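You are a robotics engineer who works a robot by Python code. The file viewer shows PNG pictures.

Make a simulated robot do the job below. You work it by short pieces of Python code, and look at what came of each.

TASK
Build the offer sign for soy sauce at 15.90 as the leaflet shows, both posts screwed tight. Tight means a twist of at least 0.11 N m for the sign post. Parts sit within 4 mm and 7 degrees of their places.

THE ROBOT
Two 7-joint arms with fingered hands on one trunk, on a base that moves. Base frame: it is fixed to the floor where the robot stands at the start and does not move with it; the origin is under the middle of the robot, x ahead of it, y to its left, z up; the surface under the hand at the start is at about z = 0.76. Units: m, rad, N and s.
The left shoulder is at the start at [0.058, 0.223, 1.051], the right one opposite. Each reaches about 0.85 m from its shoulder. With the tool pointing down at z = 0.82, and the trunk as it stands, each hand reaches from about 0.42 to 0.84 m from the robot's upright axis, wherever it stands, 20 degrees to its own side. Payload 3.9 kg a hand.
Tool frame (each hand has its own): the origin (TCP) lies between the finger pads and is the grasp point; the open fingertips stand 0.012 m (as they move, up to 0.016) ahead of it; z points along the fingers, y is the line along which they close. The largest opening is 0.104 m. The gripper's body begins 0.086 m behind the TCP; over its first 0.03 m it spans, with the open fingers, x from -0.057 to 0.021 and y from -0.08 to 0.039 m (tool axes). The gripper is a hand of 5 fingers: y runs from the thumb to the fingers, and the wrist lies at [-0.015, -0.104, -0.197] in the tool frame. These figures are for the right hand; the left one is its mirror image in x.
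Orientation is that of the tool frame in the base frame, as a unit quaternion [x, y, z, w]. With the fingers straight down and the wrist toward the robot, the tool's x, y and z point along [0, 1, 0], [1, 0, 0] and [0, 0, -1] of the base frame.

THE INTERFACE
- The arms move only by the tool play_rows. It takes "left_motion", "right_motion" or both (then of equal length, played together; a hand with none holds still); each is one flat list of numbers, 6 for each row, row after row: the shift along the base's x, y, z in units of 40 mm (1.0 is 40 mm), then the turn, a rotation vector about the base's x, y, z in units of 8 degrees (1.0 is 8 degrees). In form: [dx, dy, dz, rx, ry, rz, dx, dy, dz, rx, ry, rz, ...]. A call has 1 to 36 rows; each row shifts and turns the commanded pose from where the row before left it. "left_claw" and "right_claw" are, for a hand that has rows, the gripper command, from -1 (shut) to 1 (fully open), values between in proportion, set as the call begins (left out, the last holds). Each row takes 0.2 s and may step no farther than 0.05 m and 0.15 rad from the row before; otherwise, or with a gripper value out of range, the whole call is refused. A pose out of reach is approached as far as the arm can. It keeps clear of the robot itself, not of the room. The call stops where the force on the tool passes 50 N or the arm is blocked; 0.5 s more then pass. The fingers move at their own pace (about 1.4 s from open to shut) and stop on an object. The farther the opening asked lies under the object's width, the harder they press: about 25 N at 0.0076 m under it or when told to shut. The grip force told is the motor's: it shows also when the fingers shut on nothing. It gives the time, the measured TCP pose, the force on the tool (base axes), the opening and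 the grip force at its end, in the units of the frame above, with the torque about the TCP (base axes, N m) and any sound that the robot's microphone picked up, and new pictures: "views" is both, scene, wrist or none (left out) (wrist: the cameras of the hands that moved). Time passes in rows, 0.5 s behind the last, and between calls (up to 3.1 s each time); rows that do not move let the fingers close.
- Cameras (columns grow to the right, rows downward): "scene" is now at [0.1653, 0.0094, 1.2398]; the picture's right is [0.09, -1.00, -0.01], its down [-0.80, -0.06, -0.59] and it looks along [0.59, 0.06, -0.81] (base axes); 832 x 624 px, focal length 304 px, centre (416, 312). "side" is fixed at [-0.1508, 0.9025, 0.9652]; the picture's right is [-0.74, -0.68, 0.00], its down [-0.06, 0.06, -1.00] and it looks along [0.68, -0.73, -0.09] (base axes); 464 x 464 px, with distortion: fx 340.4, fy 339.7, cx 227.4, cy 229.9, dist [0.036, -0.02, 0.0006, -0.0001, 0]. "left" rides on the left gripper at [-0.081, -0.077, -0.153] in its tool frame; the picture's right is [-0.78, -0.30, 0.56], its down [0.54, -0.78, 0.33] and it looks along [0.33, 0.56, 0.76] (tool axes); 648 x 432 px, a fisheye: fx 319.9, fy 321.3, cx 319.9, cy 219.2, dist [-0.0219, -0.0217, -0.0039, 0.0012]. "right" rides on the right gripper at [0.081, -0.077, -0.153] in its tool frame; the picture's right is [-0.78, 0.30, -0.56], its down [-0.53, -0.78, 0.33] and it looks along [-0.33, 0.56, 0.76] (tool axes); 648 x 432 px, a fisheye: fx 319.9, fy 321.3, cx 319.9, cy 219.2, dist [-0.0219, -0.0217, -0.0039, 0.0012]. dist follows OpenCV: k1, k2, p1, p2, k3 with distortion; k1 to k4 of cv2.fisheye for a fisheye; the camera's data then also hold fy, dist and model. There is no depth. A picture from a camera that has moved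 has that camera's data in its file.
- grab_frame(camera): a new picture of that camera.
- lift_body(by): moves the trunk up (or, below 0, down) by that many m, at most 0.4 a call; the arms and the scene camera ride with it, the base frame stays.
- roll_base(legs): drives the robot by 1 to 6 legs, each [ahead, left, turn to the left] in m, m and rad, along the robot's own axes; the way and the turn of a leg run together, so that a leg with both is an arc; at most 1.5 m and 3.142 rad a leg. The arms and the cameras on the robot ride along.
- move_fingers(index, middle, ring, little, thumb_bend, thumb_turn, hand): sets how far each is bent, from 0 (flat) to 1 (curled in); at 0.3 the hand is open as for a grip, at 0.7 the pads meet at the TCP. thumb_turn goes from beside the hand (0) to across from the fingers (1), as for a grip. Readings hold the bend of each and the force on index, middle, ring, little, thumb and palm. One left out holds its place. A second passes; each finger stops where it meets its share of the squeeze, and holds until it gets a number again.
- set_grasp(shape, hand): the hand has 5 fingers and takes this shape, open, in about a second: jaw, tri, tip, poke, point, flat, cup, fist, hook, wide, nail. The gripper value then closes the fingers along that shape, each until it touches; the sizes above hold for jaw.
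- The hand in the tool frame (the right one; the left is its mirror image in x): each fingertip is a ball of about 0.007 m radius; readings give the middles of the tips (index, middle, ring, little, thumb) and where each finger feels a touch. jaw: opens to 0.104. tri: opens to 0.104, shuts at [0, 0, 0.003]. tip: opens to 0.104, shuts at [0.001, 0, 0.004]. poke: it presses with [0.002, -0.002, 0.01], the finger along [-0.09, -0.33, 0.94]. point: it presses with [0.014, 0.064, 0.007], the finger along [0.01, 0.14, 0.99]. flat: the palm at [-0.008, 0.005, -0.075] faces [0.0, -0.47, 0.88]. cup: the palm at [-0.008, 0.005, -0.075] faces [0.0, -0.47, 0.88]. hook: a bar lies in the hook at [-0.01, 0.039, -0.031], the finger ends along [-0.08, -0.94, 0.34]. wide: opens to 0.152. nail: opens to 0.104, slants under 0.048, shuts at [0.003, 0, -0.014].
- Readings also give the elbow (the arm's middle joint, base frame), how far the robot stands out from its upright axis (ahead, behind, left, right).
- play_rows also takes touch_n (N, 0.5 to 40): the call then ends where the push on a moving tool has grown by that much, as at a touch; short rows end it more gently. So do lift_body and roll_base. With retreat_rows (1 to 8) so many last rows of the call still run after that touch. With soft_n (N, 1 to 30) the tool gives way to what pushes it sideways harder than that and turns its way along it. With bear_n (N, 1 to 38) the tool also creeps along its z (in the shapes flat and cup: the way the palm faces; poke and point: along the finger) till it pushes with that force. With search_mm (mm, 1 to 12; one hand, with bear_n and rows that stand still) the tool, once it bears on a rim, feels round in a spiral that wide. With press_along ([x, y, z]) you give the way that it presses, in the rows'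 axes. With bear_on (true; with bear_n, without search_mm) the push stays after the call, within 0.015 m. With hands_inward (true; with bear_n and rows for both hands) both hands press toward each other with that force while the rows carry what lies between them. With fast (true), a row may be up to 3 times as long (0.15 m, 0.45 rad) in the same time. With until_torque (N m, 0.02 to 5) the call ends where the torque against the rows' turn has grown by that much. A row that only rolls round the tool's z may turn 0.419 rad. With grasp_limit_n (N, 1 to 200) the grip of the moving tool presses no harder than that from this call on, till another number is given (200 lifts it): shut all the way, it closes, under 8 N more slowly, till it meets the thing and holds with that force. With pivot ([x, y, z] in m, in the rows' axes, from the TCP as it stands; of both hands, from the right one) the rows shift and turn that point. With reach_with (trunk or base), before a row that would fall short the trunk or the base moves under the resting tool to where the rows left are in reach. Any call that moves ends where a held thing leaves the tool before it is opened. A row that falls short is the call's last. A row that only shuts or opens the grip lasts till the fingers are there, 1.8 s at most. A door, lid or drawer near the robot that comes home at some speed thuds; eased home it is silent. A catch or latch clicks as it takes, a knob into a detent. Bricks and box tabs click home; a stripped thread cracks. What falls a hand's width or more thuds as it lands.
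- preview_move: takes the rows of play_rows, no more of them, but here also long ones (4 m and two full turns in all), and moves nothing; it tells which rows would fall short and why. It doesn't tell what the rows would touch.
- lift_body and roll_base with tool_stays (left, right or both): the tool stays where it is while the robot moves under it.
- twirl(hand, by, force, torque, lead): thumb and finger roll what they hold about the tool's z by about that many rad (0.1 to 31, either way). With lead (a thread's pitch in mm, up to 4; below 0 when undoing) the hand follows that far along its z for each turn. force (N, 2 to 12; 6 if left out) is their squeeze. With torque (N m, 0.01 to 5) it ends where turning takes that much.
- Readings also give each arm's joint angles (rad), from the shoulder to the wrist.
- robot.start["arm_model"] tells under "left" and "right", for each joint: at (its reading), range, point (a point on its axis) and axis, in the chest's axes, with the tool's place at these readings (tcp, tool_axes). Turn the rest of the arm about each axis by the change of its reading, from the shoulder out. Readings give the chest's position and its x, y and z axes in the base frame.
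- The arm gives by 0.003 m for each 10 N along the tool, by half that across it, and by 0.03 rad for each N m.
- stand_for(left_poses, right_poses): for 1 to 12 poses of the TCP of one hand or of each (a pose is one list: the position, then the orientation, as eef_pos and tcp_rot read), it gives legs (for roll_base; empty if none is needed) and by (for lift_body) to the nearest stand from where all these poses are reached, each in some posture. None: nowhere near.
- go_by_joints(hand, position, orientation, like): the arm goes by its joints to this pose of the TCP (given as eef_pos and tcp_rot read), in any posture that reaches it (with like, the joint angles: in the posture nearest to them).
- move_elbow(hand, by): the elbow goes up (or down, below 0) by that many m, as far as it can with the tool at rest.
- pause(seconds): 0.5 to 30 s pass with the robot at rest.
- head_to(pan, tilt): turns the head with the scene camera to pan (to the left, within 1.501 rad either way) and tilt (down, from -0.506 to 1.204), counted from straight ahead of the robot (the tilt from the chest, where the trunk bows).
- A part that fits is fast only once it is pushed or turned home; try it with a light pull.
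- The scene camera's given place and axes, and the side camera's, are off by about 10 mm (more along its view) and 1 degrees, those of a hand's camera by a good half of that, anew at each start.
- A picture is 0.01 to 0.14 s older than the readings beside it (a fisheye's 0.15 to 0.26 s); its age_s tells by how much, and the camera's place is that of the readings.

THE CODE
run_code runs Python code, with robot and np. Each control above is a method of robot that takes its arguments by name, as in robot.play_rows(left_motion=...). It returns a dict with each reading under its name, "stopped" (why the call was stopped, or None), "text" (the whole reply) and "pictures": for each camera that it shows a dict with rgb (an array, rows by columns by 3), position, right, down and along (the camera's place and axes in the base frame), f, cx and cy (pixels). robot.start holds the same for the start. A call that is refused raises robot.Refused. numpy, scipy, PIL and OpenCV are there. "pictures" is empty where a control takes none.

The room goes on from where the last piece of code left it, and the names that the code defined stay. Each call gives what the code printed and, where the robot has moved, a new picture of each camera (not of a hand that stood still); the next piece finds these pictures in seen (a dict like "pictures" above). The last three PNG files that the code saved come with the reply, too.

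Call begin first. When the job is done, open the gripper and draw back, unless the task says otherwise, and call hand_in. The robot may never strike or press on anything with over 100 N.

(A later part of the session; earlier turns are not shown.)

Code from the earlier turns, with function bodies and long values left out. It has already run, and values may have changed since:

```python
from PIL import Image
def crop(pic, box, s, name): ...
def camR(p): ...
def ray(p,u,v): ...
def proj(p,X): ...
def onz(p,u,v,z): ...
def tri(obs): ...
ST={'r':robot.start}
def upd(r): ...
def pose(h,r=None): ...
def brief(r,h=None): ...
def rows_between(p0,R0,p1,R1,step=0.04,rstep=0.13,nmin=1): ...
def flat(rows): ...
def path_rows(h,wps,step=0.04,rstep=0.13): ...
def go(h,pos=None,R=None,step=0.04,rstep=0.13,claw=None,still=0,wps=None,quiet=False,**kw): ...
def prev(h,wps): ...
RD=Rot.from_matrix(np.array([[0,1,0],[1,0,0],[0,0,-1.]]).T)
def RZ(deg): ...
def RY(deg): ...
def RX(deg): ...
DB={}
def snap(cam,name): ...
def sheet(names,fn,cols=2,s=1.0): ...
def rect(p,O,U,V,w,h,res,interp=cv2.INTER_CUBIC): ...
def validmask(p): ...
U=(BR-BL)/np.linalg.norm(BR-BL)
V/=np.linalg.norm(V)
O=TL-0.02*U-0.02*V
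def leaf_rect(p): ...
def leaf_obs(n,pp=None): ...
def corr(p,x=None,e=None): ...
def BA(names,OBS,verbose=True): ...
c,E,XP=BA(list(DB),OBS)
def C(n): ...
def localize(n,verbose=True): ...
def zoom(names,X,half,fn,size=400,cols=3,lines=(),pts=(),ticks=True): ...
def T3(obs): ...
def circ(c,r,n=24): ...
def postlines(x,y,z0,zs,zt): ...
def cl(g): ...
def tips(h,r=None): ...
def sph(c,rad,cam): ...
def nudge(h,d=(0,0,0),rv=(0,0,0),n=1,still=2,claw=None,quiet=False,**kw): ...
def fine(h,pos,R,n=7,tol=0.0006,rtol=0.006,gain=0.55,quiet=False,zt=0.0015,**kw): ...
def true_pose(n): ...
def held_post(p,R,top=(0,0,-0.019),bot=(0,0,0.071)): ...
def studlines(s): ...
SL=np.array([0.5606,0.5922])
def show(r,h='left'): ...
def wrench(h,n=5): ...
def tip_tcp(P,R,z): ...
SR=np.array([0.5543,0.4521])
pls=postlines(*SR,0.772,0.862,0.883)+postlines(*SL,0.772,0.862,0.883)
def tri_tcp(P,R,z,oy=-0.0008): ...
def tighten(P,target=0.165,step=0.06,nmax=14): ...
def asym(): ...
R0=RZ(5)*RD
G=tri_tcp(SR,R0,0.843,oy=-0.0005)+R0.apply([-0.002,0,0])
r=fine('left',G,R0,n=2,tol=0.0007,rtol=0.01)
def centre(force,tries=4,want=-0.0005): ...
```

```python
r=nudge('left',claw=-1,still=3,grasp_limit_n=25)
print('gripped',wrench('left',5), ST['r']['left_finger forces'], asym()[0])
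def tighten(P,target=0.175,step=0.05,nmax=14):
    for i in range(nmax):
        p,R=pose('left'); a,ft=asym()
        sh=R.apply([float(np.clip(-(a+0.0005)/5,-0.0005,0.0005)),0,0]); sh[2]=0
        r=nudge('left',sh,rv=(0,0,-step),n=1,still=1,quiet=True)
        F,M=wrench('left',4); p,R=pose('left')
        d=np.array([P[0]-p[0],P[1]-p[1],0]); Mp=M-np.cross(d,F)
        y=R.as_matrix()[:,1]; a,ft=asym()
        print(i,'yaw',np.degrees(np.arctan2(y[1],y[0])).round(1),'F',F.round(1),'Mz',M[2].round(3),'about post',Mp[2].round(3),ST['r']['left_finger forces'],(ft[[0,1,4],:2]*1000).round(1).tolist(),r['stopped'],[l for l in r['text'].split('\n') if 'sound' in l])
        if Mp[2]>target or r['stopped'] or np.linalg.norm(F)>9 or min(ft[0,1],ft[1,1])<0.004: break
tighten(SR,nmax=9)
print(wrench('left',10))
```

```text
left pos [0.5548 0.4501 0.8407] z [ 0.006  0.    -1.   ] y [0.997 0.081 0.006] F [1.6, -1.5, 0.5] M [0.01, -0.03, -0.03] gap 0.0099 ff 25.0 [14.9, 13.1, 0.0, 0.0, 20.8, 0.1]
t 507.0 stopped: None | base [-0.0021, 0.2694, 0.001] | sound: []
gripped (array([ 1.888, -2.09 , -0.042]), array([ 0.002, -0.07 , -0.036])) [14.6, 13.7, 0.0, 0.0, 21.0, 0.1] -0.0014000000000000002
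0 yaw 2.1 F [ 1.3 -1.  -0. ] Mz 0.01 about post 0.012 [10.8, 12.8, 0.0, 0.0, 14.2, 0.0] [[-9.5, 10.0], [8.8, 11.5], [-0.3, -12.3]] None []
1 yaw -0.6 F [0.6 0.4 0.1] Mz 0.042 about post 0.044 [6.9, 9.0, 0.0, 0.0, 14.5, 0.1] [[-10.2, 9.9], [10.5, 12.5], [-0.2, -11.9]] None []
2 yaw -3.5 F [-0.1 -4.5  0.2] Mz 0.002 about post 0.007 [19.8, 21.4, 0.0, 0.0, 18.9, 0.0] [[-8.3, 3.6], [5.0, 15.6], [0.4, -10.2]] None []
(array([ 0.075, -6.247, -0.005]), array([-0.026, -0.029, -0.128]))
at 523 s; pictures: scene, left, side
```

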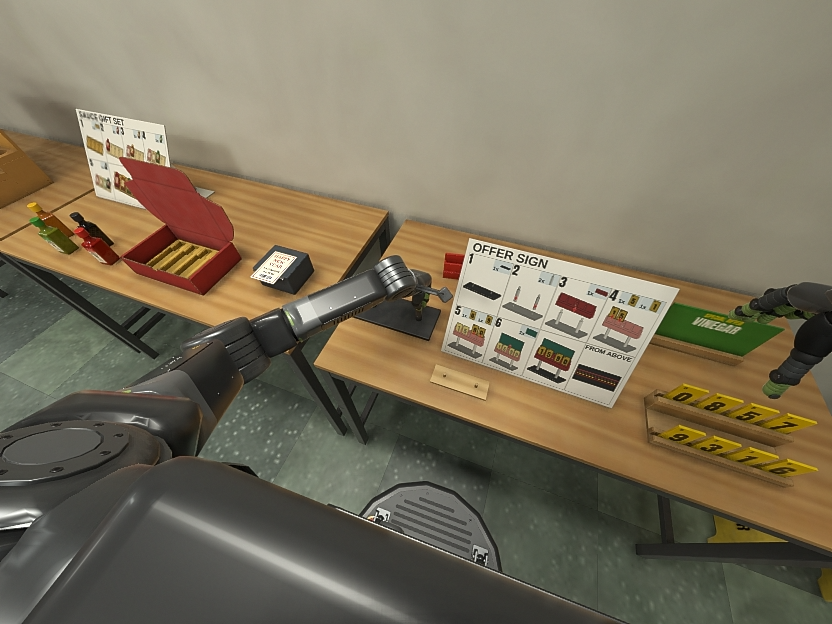

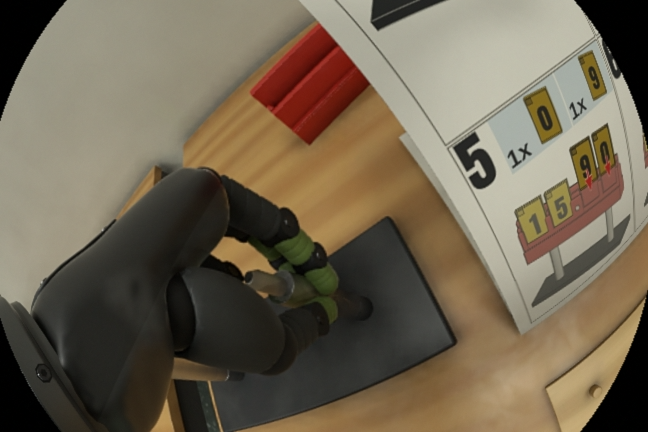

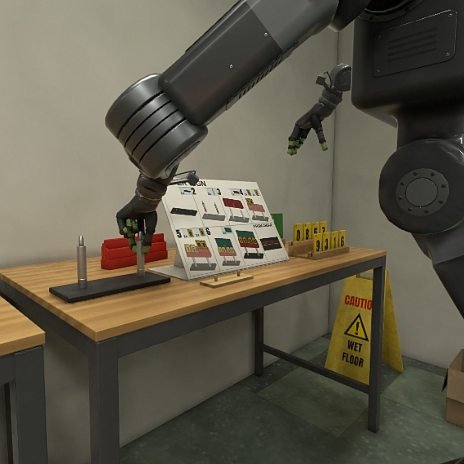

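```python
r=nudge('left',claw=cl(0.04),still=3)
R0=RZ(5)*RD
G=np.array([0.5548,0.4515,0.843])
r=go('left',G,R0,still=3); r=fine('left',G,R0,n=3,tol=0.0007,rtol=0.01)
def centre(op,tries=4,want=0.0,force=12):
    for k in range(tries):
        r=nudge('left',claw=cl(op),still=5,grasp_limit_n=force,quiet=True)
        a,ft=asym(); F=np.array(r['left_mean force']); p,R=pose('left')
        print('asym',round(a*1000,1),'F',F,r['left_finger forces'],(ft[[0,1,4],:2]*1000).round(1).tolist(),p)
        if abs(a-want)<0.0012: return True
        r=nudge('left',claw=cl(0.022),still=2,quiet=True)
        r=nudge('left',R.apply([-(a-want)/2.2,0,0]),still=2,quiet=True)
    return False
print(centre(0.005))
r=nudge('left',claw=cl(0.005),still=4,grasp_limit_n=35)
print('gripped',wrench('left',5), ST['r']['left_finger forces'], (asym()[1][[0,1,4],:2]*1000).round(1).tolist())
```

```text
left pos [0.5532 0.4467 0.8416] z [ 0.01  -0.005 -1.   ] y [ 0.997 -0.072  0.01 ] F [-0.4, 0.4, -0.1] M [0.04, -0.03, 0.03] gap 0.0412 ff 0.0 [0.0, 0.0, 0.0, 0.0, 0.0, 0.0]
t 525.9 stopped: None | base [-0.0021, 0.2694, 0.001] | sound: []
left pos [0.5556 0.4552 0.8438] z [-0.006 -0.    -1.   ] y [ 0.995  0.097 -0.006] F [0.1, 0.3, -0.4] M [-0.03, -0.03, 0.0] gap 0.0412 ff 0.0 [0.0, 0.0, 0.0, 0.0, 0.0, 0.0]
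t 527.0 stopped: None | base [-0.0021, 0.2694, 0.001] | sound: []
  err [-0.8 -3.7 -0.8] [  0.2  -5.6 -10.3]
  err [ 0.2 -1.6 -1. ] [-2.6 -5.8 -1.8]
  err [ 0.9 -0.2  0.7] [-2.6 -5.8 -1.8]
left pos [0.5557 0.4527 0.8431] z [ 0.006 -0.003 -1.   ] y [0.996 0.086 0.006] F [-0.2, -0.3, 0.0] M [0.03, -0.03, 0.0] gap 0.0412 ff 0.0 [0.0, 0.1, 0.0, 0.0, 0.0, 0.1]
t 529.1 stopped: None | base [-0.0021, 0.2694, 0.001] | sound: []
asym 1.6 F [-0.4   0.01  0.  ] [5.3, 4.3, 0.0, 0.0, 10.2, 0.0] [[-8.7, 11.1], [8.3, 9.5], [-0.5, -14.0]] [0.5556 0.4529 0.8429]
asym 1.3 F [-1.51 -0.1   0.14] [4.0, 3.2, 0.0, 0.1, 9.9, 0.0] [[-8.9, 11.7], [9.6, 10.4], [0.2, -13.9]] [0.5564 0.4514 0.8421]
asym 2.0 F [-1.31  0.39  0.09] [3.9, 4.7, 0.1, 0.0, 10.5, 0.1] [[-9.4, 11.2], [8.5, 9.2], [-0.3, -14.0]] [0.5555 0.4512 0.8426]
asym -1.4 F [-1.43 -0.36  0.14] [4.7, 4.3, 0.0, 0.1, 11.2, 0.0] [[-7.3, 10.7], [8.8, 12.1], [0.5, -13.3]] [0.5555 0.45   0.8407]
False
left pos [0.5547 0.4491 0.8404] z [ 0.003  0.    -1.   ] y [0.997 0.083 0.003] F [-4.1, -0.9, -0.3] M [-0.05, 0.0, -0.04] gap 0.0111 ff 20.3 [7.1, 7.4, 0.0, 0.0, 18.3, 0.0]
t 550.8 stopped: None | base [-0.0021, 0.2694, 0.001] | sound: []
gripped (array([-2.906, -0.842,  0.06 ]), array([-0.01 , -0.008, -0.012])) [7.4, 7.7, 0.0, 0.0, 17.7, 0.0] [[-10.0, 11.3], [8.7, 12.0], [-0.1, -12.8]]
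at 553 s; pictures: scene, left, side
```

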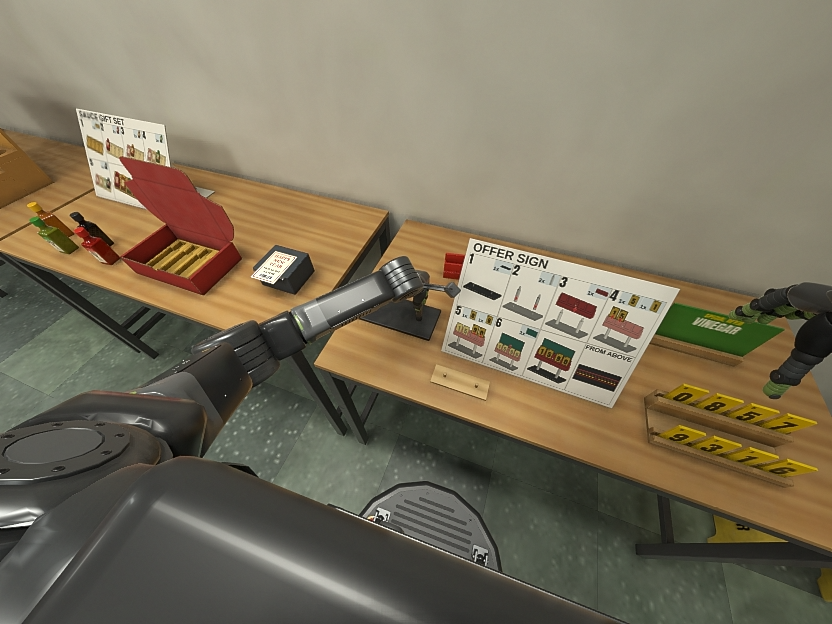

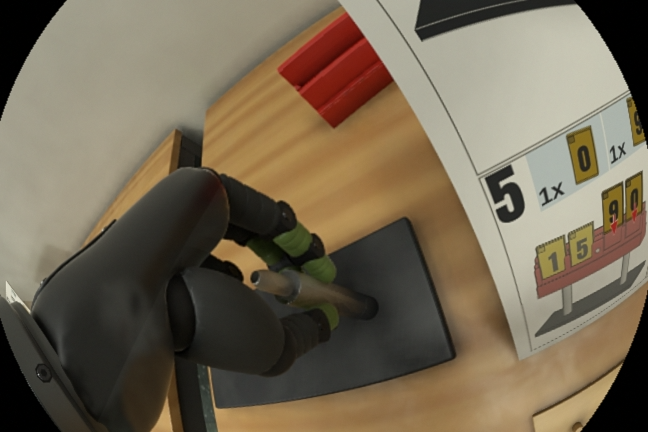

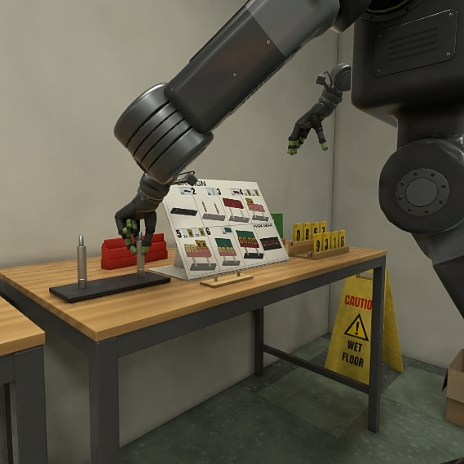

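```python
def rep():
    r=ST['r']; a,ft=asym(); print('   ',r['left_finger forces'],(ft[[0,1,4],:2]*1000).round(1).tolist())
r=nudge('left',(-0.0007,0.0003,0),claw=cl(0.0015),still=2); rep()
r=nudge('left',rv=(0,0,-0.42),n=10,still=0,until_torque=0.18); rep()
for i in range(4):
    print(wrench('left',2)); rep()
```

```text
left pos [0.5547 0.4505 0.8418] z [ 0.006  0.    -1.   ] y [0.996 0.089 0.006] F [-1.4, -0.4, -0.1] M [0.09, -0.04, -0.01] gap 0.0109 ff 25.2 [12.7, 14.2, 0.0, 0.1, 22.3, 0.1]
t 554.3 stopped: None | base [-0.0021, 0.2694, 0.001] | sound: []
    [12.7, 14.2, 0.0, 0.1, 22.3, 0.1] [[-7.6, 11.7], [7.6, 12.3], [-0.1, -12.8]]
left pos [0.5546 0.4514 0.8418] z [ 0.008  0.003 -1.   ] y [ 0.947 -0.322  0.006] F [-1.1, 1.2, 0.5] M [0.06, -0.04, 0.17] gap 0.0108 ff 25.1 [10.5, 16.1, 0.1, 0.0, 23.5, 0.1]
t 557.5 stopped: None | base [-0.0021, 0.2694, 0.001] | sound: []
    [10.5, 16.1, 0.1, 0.0, 23.5, 0.1] [[-8.5, 12.4], [10.0, 10.2], [-2.7, -10.8]]
(array([-1.18,  1.53,  0.04]), array([ 0.105, -0.065,  0.2  ]))
    [11.3, 23.9, 0.0, 0.0, 23.1, 0.1] [[-8.5, 12.4], [8.1, 10.6], [-2.6, -11.8]]
(array([-0.1 ,  1.94, -0.09]), array([ 0.1  , -0.11 ,  0.205]))
    [8.1, 22.0, 0.1, 0.0, 22.3, 0.0] [[-8.6, 11.8], [8.1, 10.6], [-0.2, -12.0]]
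(array([-0.685,  2.22 ,  0.015]), array([ 0.115, -0.085,  0.24 ]))
    [8.5, 21.5, 0.0, 0.0, 22.7, 0.1] [[-10.5, 12.2], [8.7, 12.6], [-0.2, -12.0]]
(array([-0.78,  2.04, -0.02]), array([ 0.11 , -0.13 ,  0.215]))
    [8.2, 21.2, 0.0, 0.0, 22.2, 0.1] [[-10.5, 12.2], [9.1, 10.7], [-0.2, -12.0]]
at 562 s; pictures: scene, left, side
```

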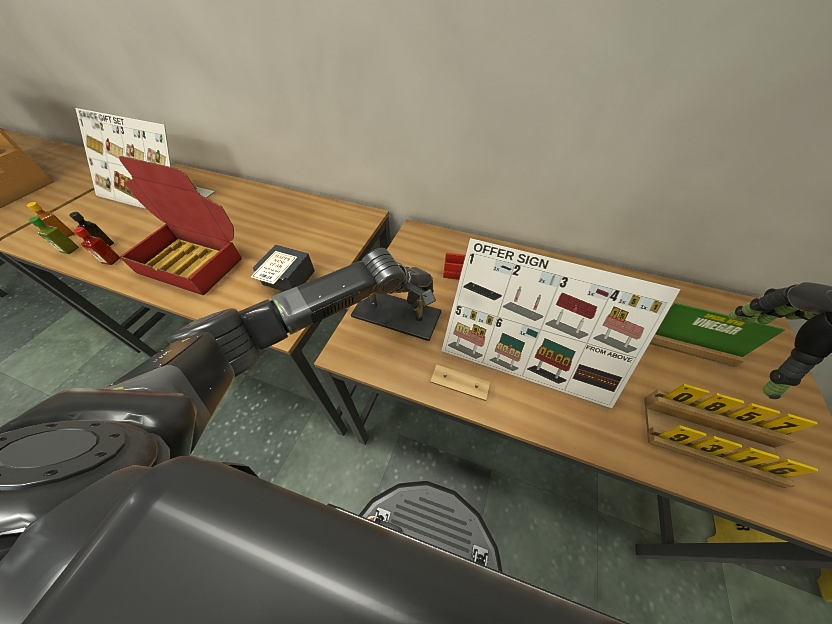

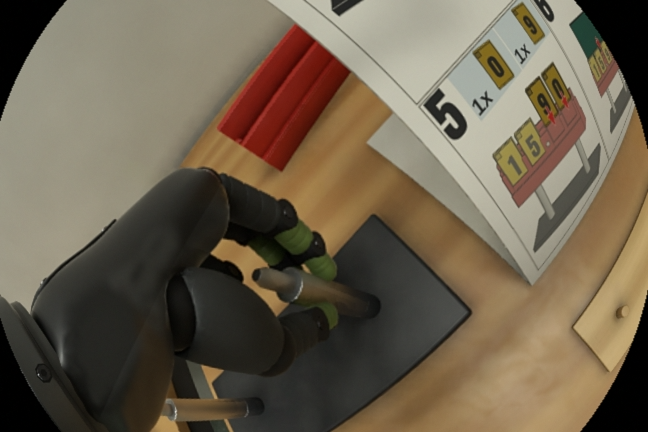

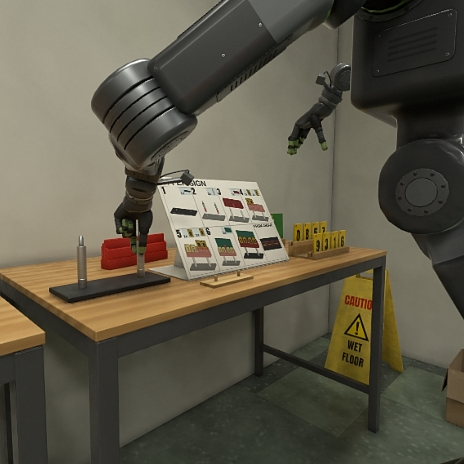

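```python
r=nudge('left',claw=cl(0.042),still=3)
r=nudge('left',(0,0,0.075),n=5,still=1)
R0=RZ(15)*RD
G=np.array([SL[0]+0.0003,SL[1]-0.0010,0.843])
r=go('left',[G[0],G[1],0.92],R0,step=0.025,still=2)
r=go('left',G,R0,step=0.008,touch_n=3,still=2); r=fine('left',G,R0,n=3,tol=0.0007,rtol=0.01)
print(centre(0.005,tries=4))
r=nudge('left',claw=cl(0.005),still=4,grasp_limit_n=35)
print('gripped',wrench('left',3)); rep()
```

```text
left pos [0.5547 0.4511 0.8423] z [ 0.009  0.001 -1.   ] y [ 0.946 -0.325  0.008] F [0.8, 0.4, 0.1] M [-0.01, 0.0, 0.05] gap 0.0437 ff 0.1 [0.0, 0.0, 0.0, 0.0, 0.0, 0.0]
t 563.5 stopped: None | base [-0.0021, 0.2694, 0.001] | sound: []
left pos [0.5537 0.4531 0.9189] z [ 0.006  0.002 -1.   ] y [ 0.946 -0.325  0.005] F [-0.2, -0.4, 0.7] M [0.01, 0.03, 0.01] gap 0.0437 ff 0.1 [0.1, 0.0, 0.0, 0.0, 0.0, 0.0]
t 565.2 stopped: None | base [-0.0021, 0.2694, 0.001] | sound: []
left pos [0.5617 0.5896 0.9202] z [-0.   -0.01 -1.  ] y [ 0.967  0.254 -0.003] F [0.3, 0.4, -0.1] M [-0.02, 0.0, 0.02] gap 0.0437 ff 0.1 [0.0, 0.1, 0.0, 0.0, 0.1, 0.0]
t 567.1 stopped: None | base [-0.0021, 0.2694, 0.001] | sound: []
left pos [0.5594 0.5913 0.8422] z [ 0.002  0.003 -1.   ] y [0.965 0.261 0.003] F [0.3, 0.4, 0.1] M [-0.01, 0.01, -0.02] gap 0.0437 ff 0.1 [0.0, 0.0, 0.1, 0.0, 0.1, 0.0]
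t 570.7 stopped: None | base [-0.0021, 0.2694, 0.001] | sound: []
  err [ 1.5 -0.1  0.8] [-3.2  2.4 -2. ]
  err [-2.   0.5  1.2] [-3.2  2.4 -2. ]
  err [ 0.3 -0.1 -0.4] [-4.8  3.7 -2. ]
left pos [0.5606 0.5913 0.8434] z [ 0.004  0.005 -1.   ] y [0.965 0.261 0.005] F [-0.2, 0.2, 0.1] M [0.01, 0.01, -0.04] gap 0.0437 ff 0.0 [0.1, 0.0, 0.0, 0.1, 0.0, 0.1]
t 572.1 stopped: None | base [-0.0021, 0.2694, 0.001] | sound: []
asym 0.2 F [-0.29  0.3  -0.05] [5.1, 4.2, 0.1, 0.1, 8.5, 0.1] [[-8.9, 12.4], [8.8, 12.2], [-0.2, -12.9]] [0.5606 0.5914 0.8431]
True
left pos [0.5606 0.5916 0.8432] z [-0.006  0.002 -1.   ] y [ 0.965  0.263 -0.005] F [-1.2, -0.5, 0.4] M [0.03, -0.05, 0.03] gap 0.0114 ff 20.2 [10.5, 11.9, 0.0, 0.0, 17.3, 0.0]
t 576.0 stopped: None | base [-0.0021, 0.2694, 0.001] | sound: []
gripped (array([-1.1267,  0.65  , -0.1933]), array([ 0.0467, -0.01  ,  0.0533]))
    [10.4, 12.4, 0.0, 0.0, 17.2, 0.0] [[-9.3, 12.4], [9.1, 11.2], [-0.2, -12.3]]
at 578 s; pictures: scene, left, side
```

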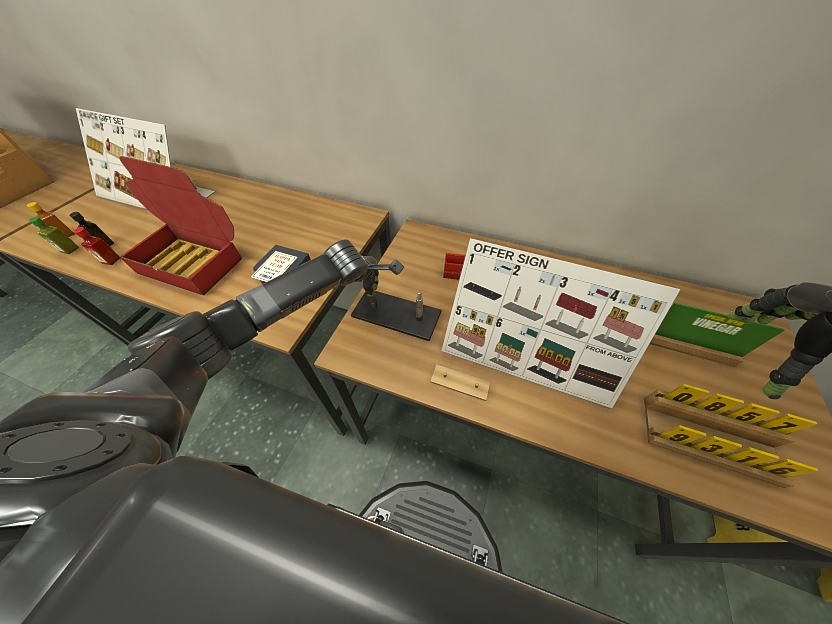

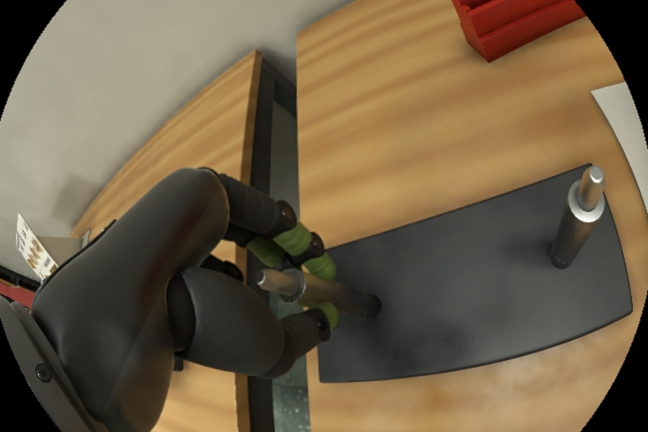

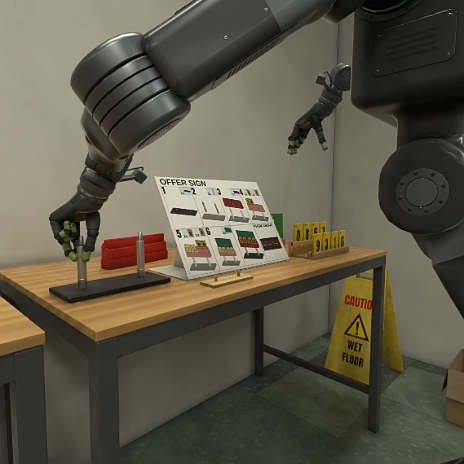

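```python
r=nudge('left',claw=cl(0.0015),still=2); rep()
r=nudge('left',rv=(0,0,-0.32),n=8,still=0,until_torque=0.14); rep(); print(r.keys())
for i in range(3):
    print(wrench('left',2)); rep()
```

```text
left pos [0.5604 0.5922 0.8428] z [-0.005  0.004 -1.   ] y [ 0.964  0.265 -0.004] F [-0.4, 0.9, -0.1] M [0.12, -0.03, 0.06] gap 0.0109 ff 25.1 [11.4, 15.9, 0.0, 0.1, 21.0, 0.0]
t 578.3 stopped: None | base [-0.0021, 0.2694, 0.001] | sound: []
    [11.4, 15.9, 0.0, 0.1, 21.0, 0.0] [[-9.3, 12.4], [9.1, 11.2], [-0.2, -12.3]]
left pos [0.5615 0.593  0.8424] z [-0.001  0.007 -1.   ] y [ 0.999 -0.05  -0.002] F [-1.2, 4.8, 0.3] M [0.11, -0.06, 0.17] gap 0.0108 ff 25.0 [13.3, 17.5, 0.0, 0.0, 20.8, 0.1]
t 580.3 stopped: None | base [-0.0021, 0.2695, 0.001] | sound: []
    [13.3, 17.5, 0.0, 0.0, 20.8, 0.1] [[-9.6, 13.0], [9.3, 8.6], [-1.8, -11.6]]
dict_keys(['stopped', 'text', 'time_s', 'left_eef_pos', 'left_tcp_rot', 'left_contact_force', 'left_moment', 'left_finger_gap', 'left_finger_force', 'left_shape', 'left_bend', 'left_finger forces', 'left_fingertips', 'left_touch', 'left_joint angles', 'left_elbow', 'right_eef_pos', 'right_tcp_rot', 'right_contact_force', 'right_moment', 'right_finger_gap', 'right_finger_force', 'right_shape', 'right_bend', 'right_finger forces', 'right_fingertips', 'right_joint angles', 'right_elbow', "left joints allow a turn about the tool's z of", 'trunk travel left (down, up)', 'robot x, y, heading', 'stands out', 'chest position', 'chest axes', 'head pan, tilt', 'pictures'])
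(array([-1.485,  4.955, -0.04 ]), array([ 0.105, -0.05 ,  0.165]))
    [14.9, 21.6, 0.0, 0.1, 21.0, 0.1] [[-9.6, 13.0], [9.3, 8.6], [-1.8, -11.6]]
(array([-2.055,  4.015, -0.06 ]), array([ 0.075, -0.05 ,  0.185]))
    [11.8, 14.4, 0.0, 0.0, 20.3, 0.0] [[-7.9, 13.0], [9.1, 9.1], [0.7, -12.3]]
(array([-2.79 ,  1.825,  0.205]), array([ 0.07 , -0.055,  0.205]))
    [11.8, 13.7, 0.1, 0.1, 20.7, 0.0] [[-7.9, 13.0], [9.1, 9.1], [0.7, -12.3]]
at 583 s; pictures: scene, left, side
```

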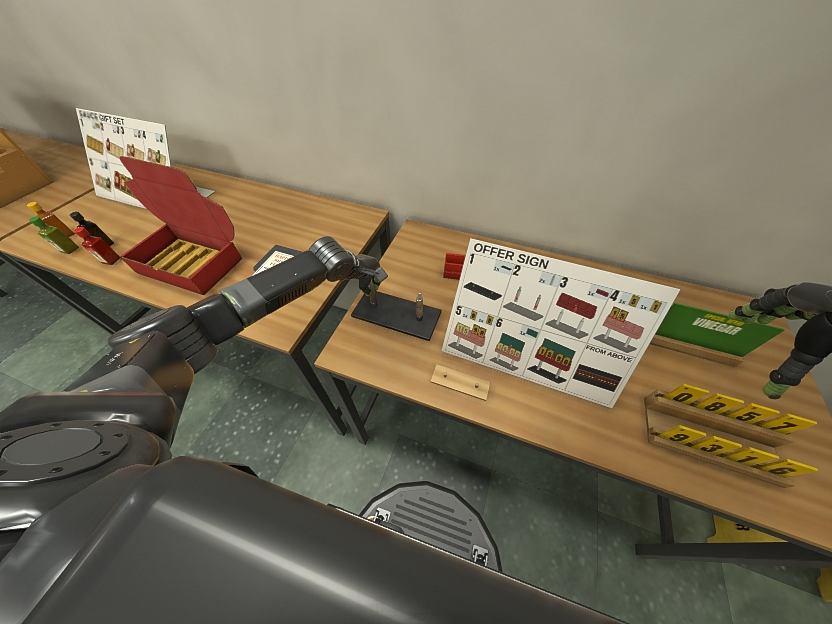

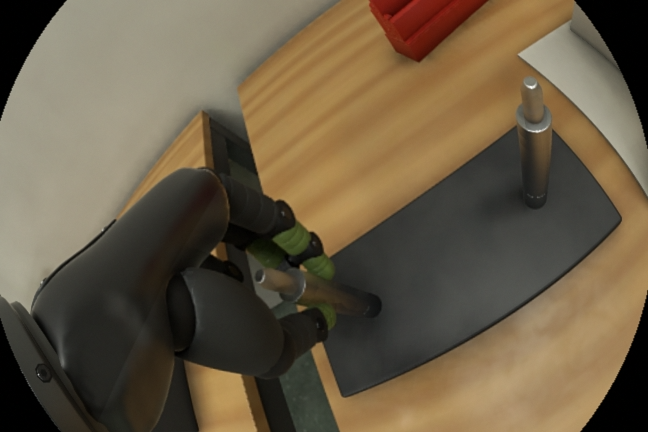

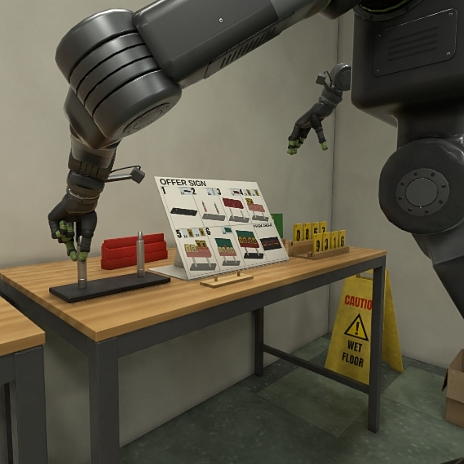

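```python
r=nudge('left',claw=cl(0.042),still=3)
r=nudge('left',(0,0,0.10),n=5,still=1)
r=upd(robot.set_grasp(shape='jaw',hand='left'))
views=[('l12',[0.68,0.52,0.98],RZ(-45)*RD),('l13',[0.72,0.50,0.95],RZ(-30)*RD)]
r=prev('left',[(v[1],v[2]) for v in views])
for n in ['l2','l3','l7','l9','l10','r1','side0']: print(n,DB[n]['position'])
zoom(['l2','l3','l7','l9','l10','r1'],[0.79,0.32,0.80],0.15,'a.png',size=600,cols=3)
```

```text
left pos [0.5629 0.5909 0.8433] z [-0.001  0.004 -1.   ] y [ 0.998 -0.057 -0.002] F [-0.1, 0.2, -0.9] M [0.02, -0.01, -0.02] gap 0.0433 ff 0.1 [0.0, 0.0, 0.0, 0.1, 0.0, 0.1]
t 585.4 stopped: None | base [-0.0021, 0.2694, 0.001] | sound: []
left pos [0.562  0.5908 0.9433] z [-0.001  0.004 -1.   ] y [ 0.998 -0.057 -0.002] F [0.5, -0.5, 1.4] M [-0.01, 0.0, 0.02] gap 0.0433 ff 0.0 [0.1, 0.1, 0.0, 0.0, 0.0, 0.1]
t 586.8 stopped: None | base [-0.0021, 0.2694, 0.001] | sound: []
left hand would fall short: row 4 (row 4: the arm is stretched; short by 0.022 m and 0.105 rad; the last pose is in reach with the trunk moved by -0.05 m; with reach_with the robot looks for a place from which the rows are in reach)
left fingertips at the last pose, as now bent (base frame): [[0.766, 0.466, 0.947], [0.775, 0.481, 0.946], [0.777, 0.499, 0.948], [0.784, 0.514, 0.965], [0.668, 0.53, 0.948]]
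l2 [0.5831 0.3201 1.2892]
l3 [0.4909 0.4483 1.2502]
l7 [0.2849 0.6685 1.1921]
l9 [0.4504 0.6128 1.0701]
l10 [0.4861 0.5114 1.0723]
r1 [ 0.4986 -0.049   1.3312]
side0 [-0.1508  0.9025  0.9652]
at 588 s; pictures: scene, left, side, a.png
```

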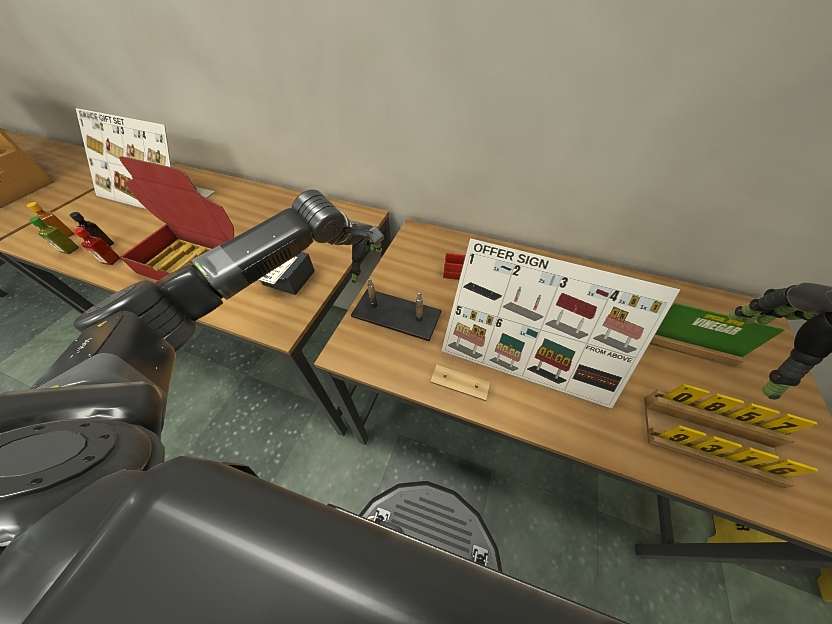

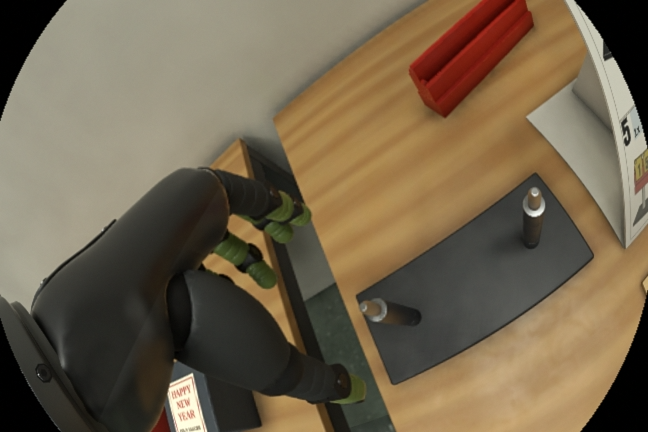

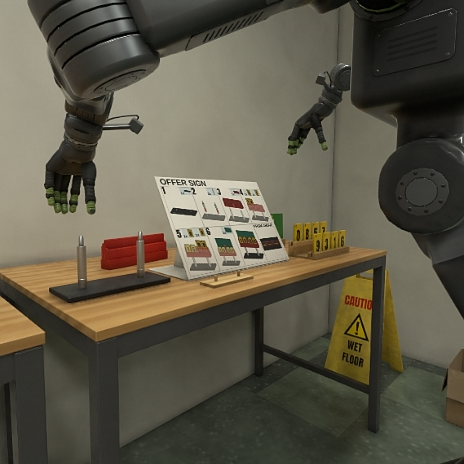

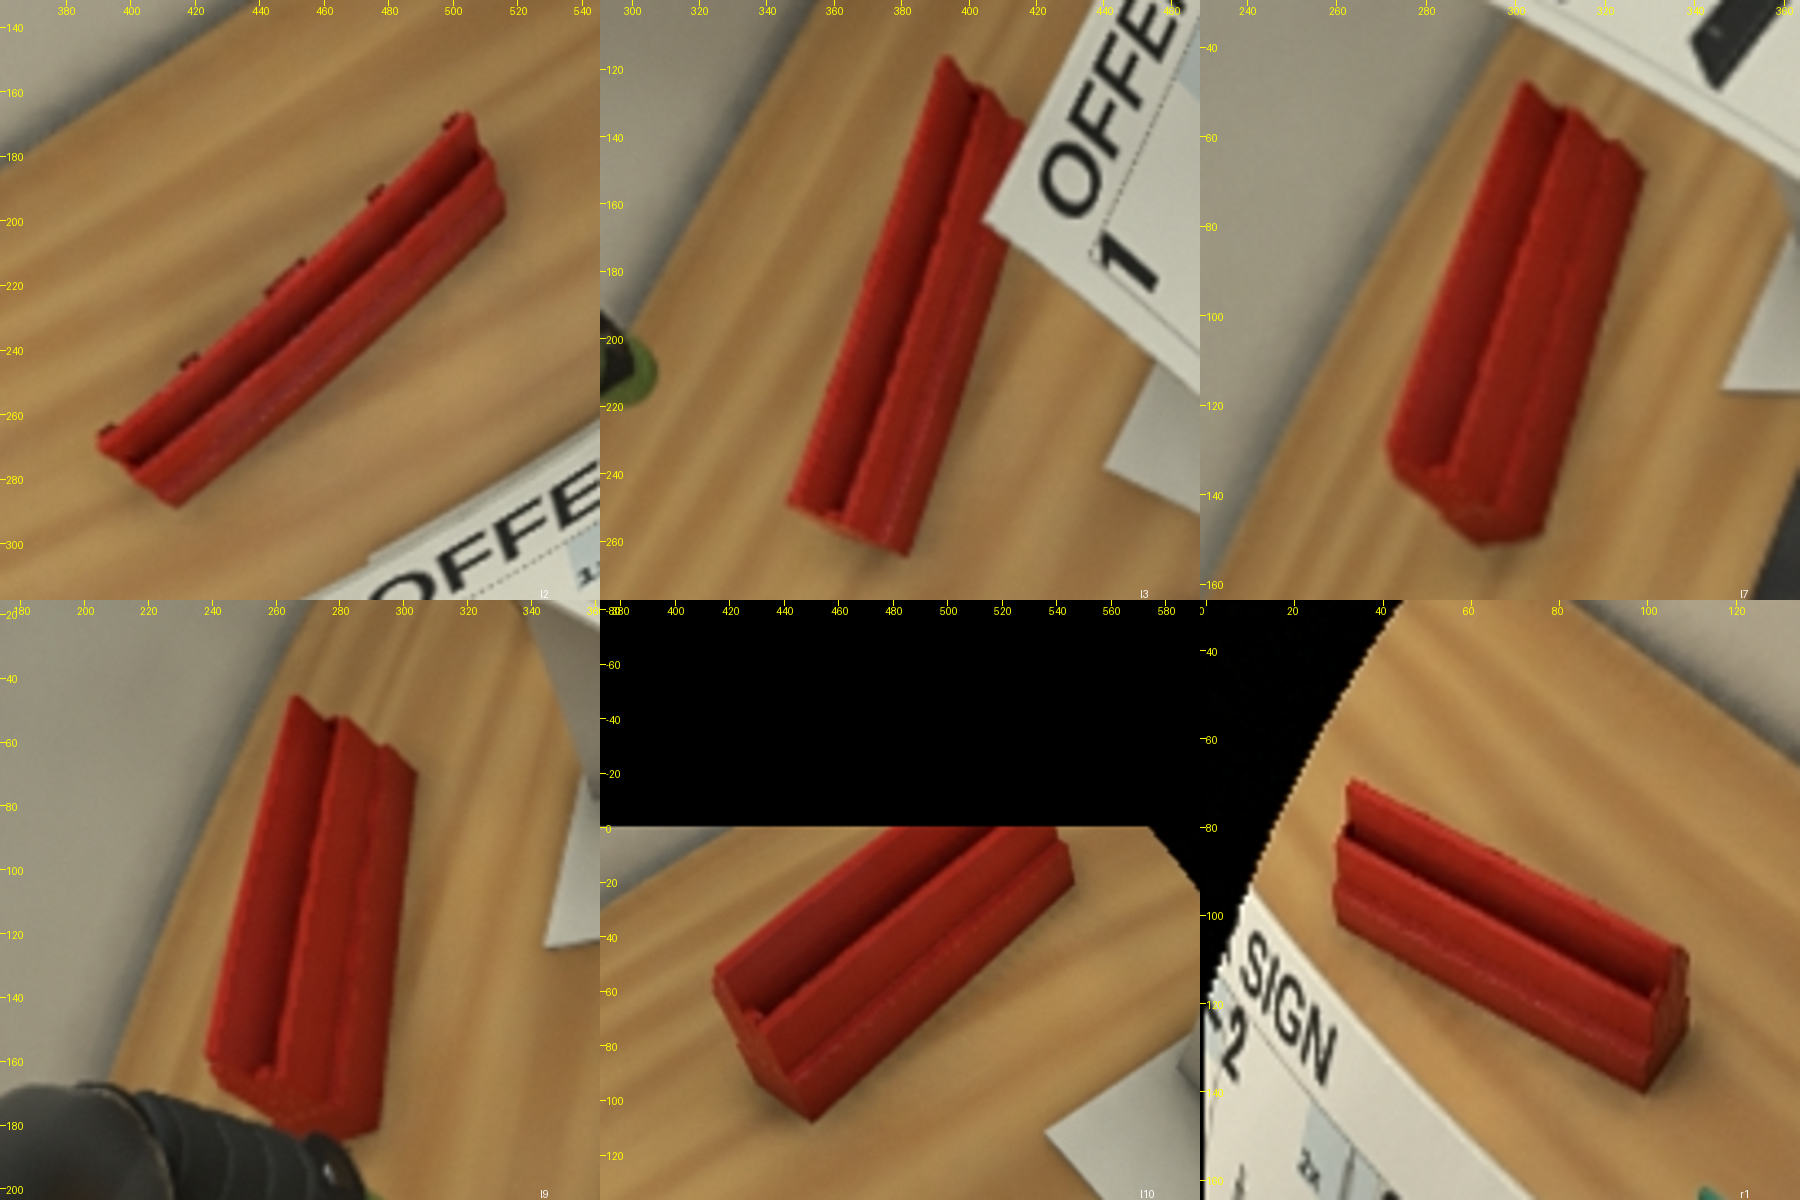

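```python
cwL=T3([('l2',390.5,268),('l3',347,247.5),('l7',272,128),('l9',238.5,158),('l10',415.5,53),('r1',33,70),('side0',103.7,239.5)])
cwR=T3([('l2',504,167),('l3',393,116.5),('l7',302.5,47.5),('l9',266,45.5),('r1',105,107),('side0',163.3,233)])
bfL=T3([('l2',414,289),('l3',381,264),('l7',306,148),('l9',292,182),('l10',450,107.5),('r1',30,102),('side0',108.5,269)])
bfR=T3([('l2',516,199),('l7',329,68),('l9',304,69),('l10',546,20),('r1',99,140),('side0',167,258)])
rwL=T3([('l2',401,278),('l3',364,255),('l7',286,136),('l9',261,168),('l10',432,72),('r1',30,84),('side0',106.5,247.5)])
rwR=T3([('l2',512,181),('l3',405,126),('l7',313,54),('l9',282,52.5),('r1',100.5,118),('side0',165.5,241)])
bbL=T3([('l7',292,151.5),('l10',430,93),('side0',101,268)])
for a,b in [(cwL,cwR),(bfL,bfR),(rwL,rwR)]:
    d=a-b; print(np.linalg.norm(d),np.degrees(np.arctan2(-d[0],d[1])),(a+b)/2)
print('table back edge',onz(C('s3'),408,218,0.76),onz(C('s1'),282,264,0.76),onz(C('s1'),601,293,0.76))
print('leaflet',T3([('l2',454,319),('l3',404,165),('l5',286,42),('s0',231,138),('l1',328,162)]),T3([('l3',440,238),('l10',536,112),('l9',344,124),('l7',346,117)]))
print('card',T3([('r1',112,162),('l2',601,158)]),T3([('r1',228,249),('r2',271,209),('r6',283,56),('s0',519,199)]))
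```

```text
[0.7662 0.4324 0.8432] miss mm [1.6 0.8 2.6 1.6 0.7 1.2 1. ]
[0.797  0.2037 0.8447] miss mm [2.4 0.8 1.5 0.6 1.3 3. ]
[0.7454 0.4303 0.7596] miss mm [1.3 1.  3.  2.4 1.6 1.4 1.6]
[0.7779 0.2006 0.7605] miss mm [0.7 0.4 0.5 1.2 0.7 1.5]
[0.7528 0.4313 0.8159] miss mm [2.4 2.  1.8 5.6 3.  3.5 5.9]
[0.7846 0.2036 0.8183] miss mm [1.4 0.8 1.1 2.2 4.8 2.6]
[0.7855 0.434  0.7576] miss mm [1.5 1.2 0.4]
0.23072325088871412 7.664086740078471 [0.7816 0.3181 0.844 ]
0.23201871436460766 8.05570745521876 [0.7617 0.3155 0.76  ]
0.22995287080560434 7.932254925720985 [0.7687 0.3174 0.8171]
table back edge [1.0047 0.6391 0.76  ] [0.9985 0.6326 0.76  ] [ 0.951  -0.5583  0.76  ]
[0.6291 0.3566 1.0225] miss mm [1.1 0.7 0.2 0.5 0.7]
[0.6704 0.3532 0.7603] miss mm [0.5 1.6 0.3 1.1]
leaflet [0.6291 0.3566 1.0225] [0.6704 0.3532 0.7603]
[0.6947 0.0962 0.9038] miss mm [0.7 0.7]
[ 0.6841 -0.1233  0.903 ] miss mm [0.3 2.2 1.8 0.1]
card [0.6947 0.0962 0.9038] [ 0.6841 -0.1233  0.903 ]
at 588 s; pictures: none, as the robot has not moved
```

```python
def P7(p,R): return [float(x) for x in p]+[float(x) for x in R.as_quat()]
def sf(h,poses):
    print(robot.stand_for(**{h+'_poses':[P7(*q) for q in poses]})['text'].replace('\n',' '))
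print('reverse pick'); sf('left',[([0.783,0.318,0.832],RZ(188)*RD),([0.783,0.318,0.95],RZ(188)*RD)])
print('tilted pick'); sf('left',[([0.783,0.318,0.832],RZ(8)*RX(-45)*RD),([0.70,0.52,0.95],RZ(8)*RX(-45)*RD)])
print('end pick'); sf('left',[([0.77,0.41,0.832],RZ(8)*RX(-20)*RD),([0.70,0.61,0.84],RZ(8)*RX(-20)*RD)])
print('reverse place'); sf('left',[([0.557,0.522,0.93],RZ(177.5)*RD),([0.557,0.522,0.97],RZ(177.5)*RD)])
print('reverse front'); sf('left',[([0.42,0.53,0.832],RZ(177.5)*RD),([0.42,0.53,0.98],RZ(177.5)*RD)])
print((RZ(8)*RX(-45)*RD).as_matrix())
ims=[]
for n,o in [('r0',(0.19,0.05)),('r7',(0.21,0.05)),('l6',(0.21,0.05)),('r5',(0.21,0.05))]:
    ims.append(rect(C(n),O+U*0.225+V*0.06,U,V,900,450,0.00024)[0])
Image.fromarray(np.vstack([np.hstack(ims[:2]),np.hstack(ims[2:])])).save('a.png')
ims=[rect(C(n),O+U*0.225+V*0.185,U,V,900,480,0.00024)[0] for n in ['l11','r5']]
Image.fromarray(np.hstack(ims)).save('b.png')
```

```text
reverse pick
legs: [[0.375, -0.15, 0.0], [0.0, 0.0, -0.262]] by: 0.0
tilted pick
legs: [[0.075, 0.0, 0.0]] by: -0.3
end pick
legs: [[0.15, 0.0, 0.0]] by: -0.1
reverse place
legs: [[0.15, 0.0, 0.0]] by: -0.1
reverse front
legs: [[0.075, 0.0, 0.0]] by: 0.0
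[[-0.0984  0.9903  0.0984]
 [ 0.7002  0.1392 -0.7002]
 [-0.7071  0.     -0.7071]]
at 588 s; pictures: scene, side, a.png, b.png
```

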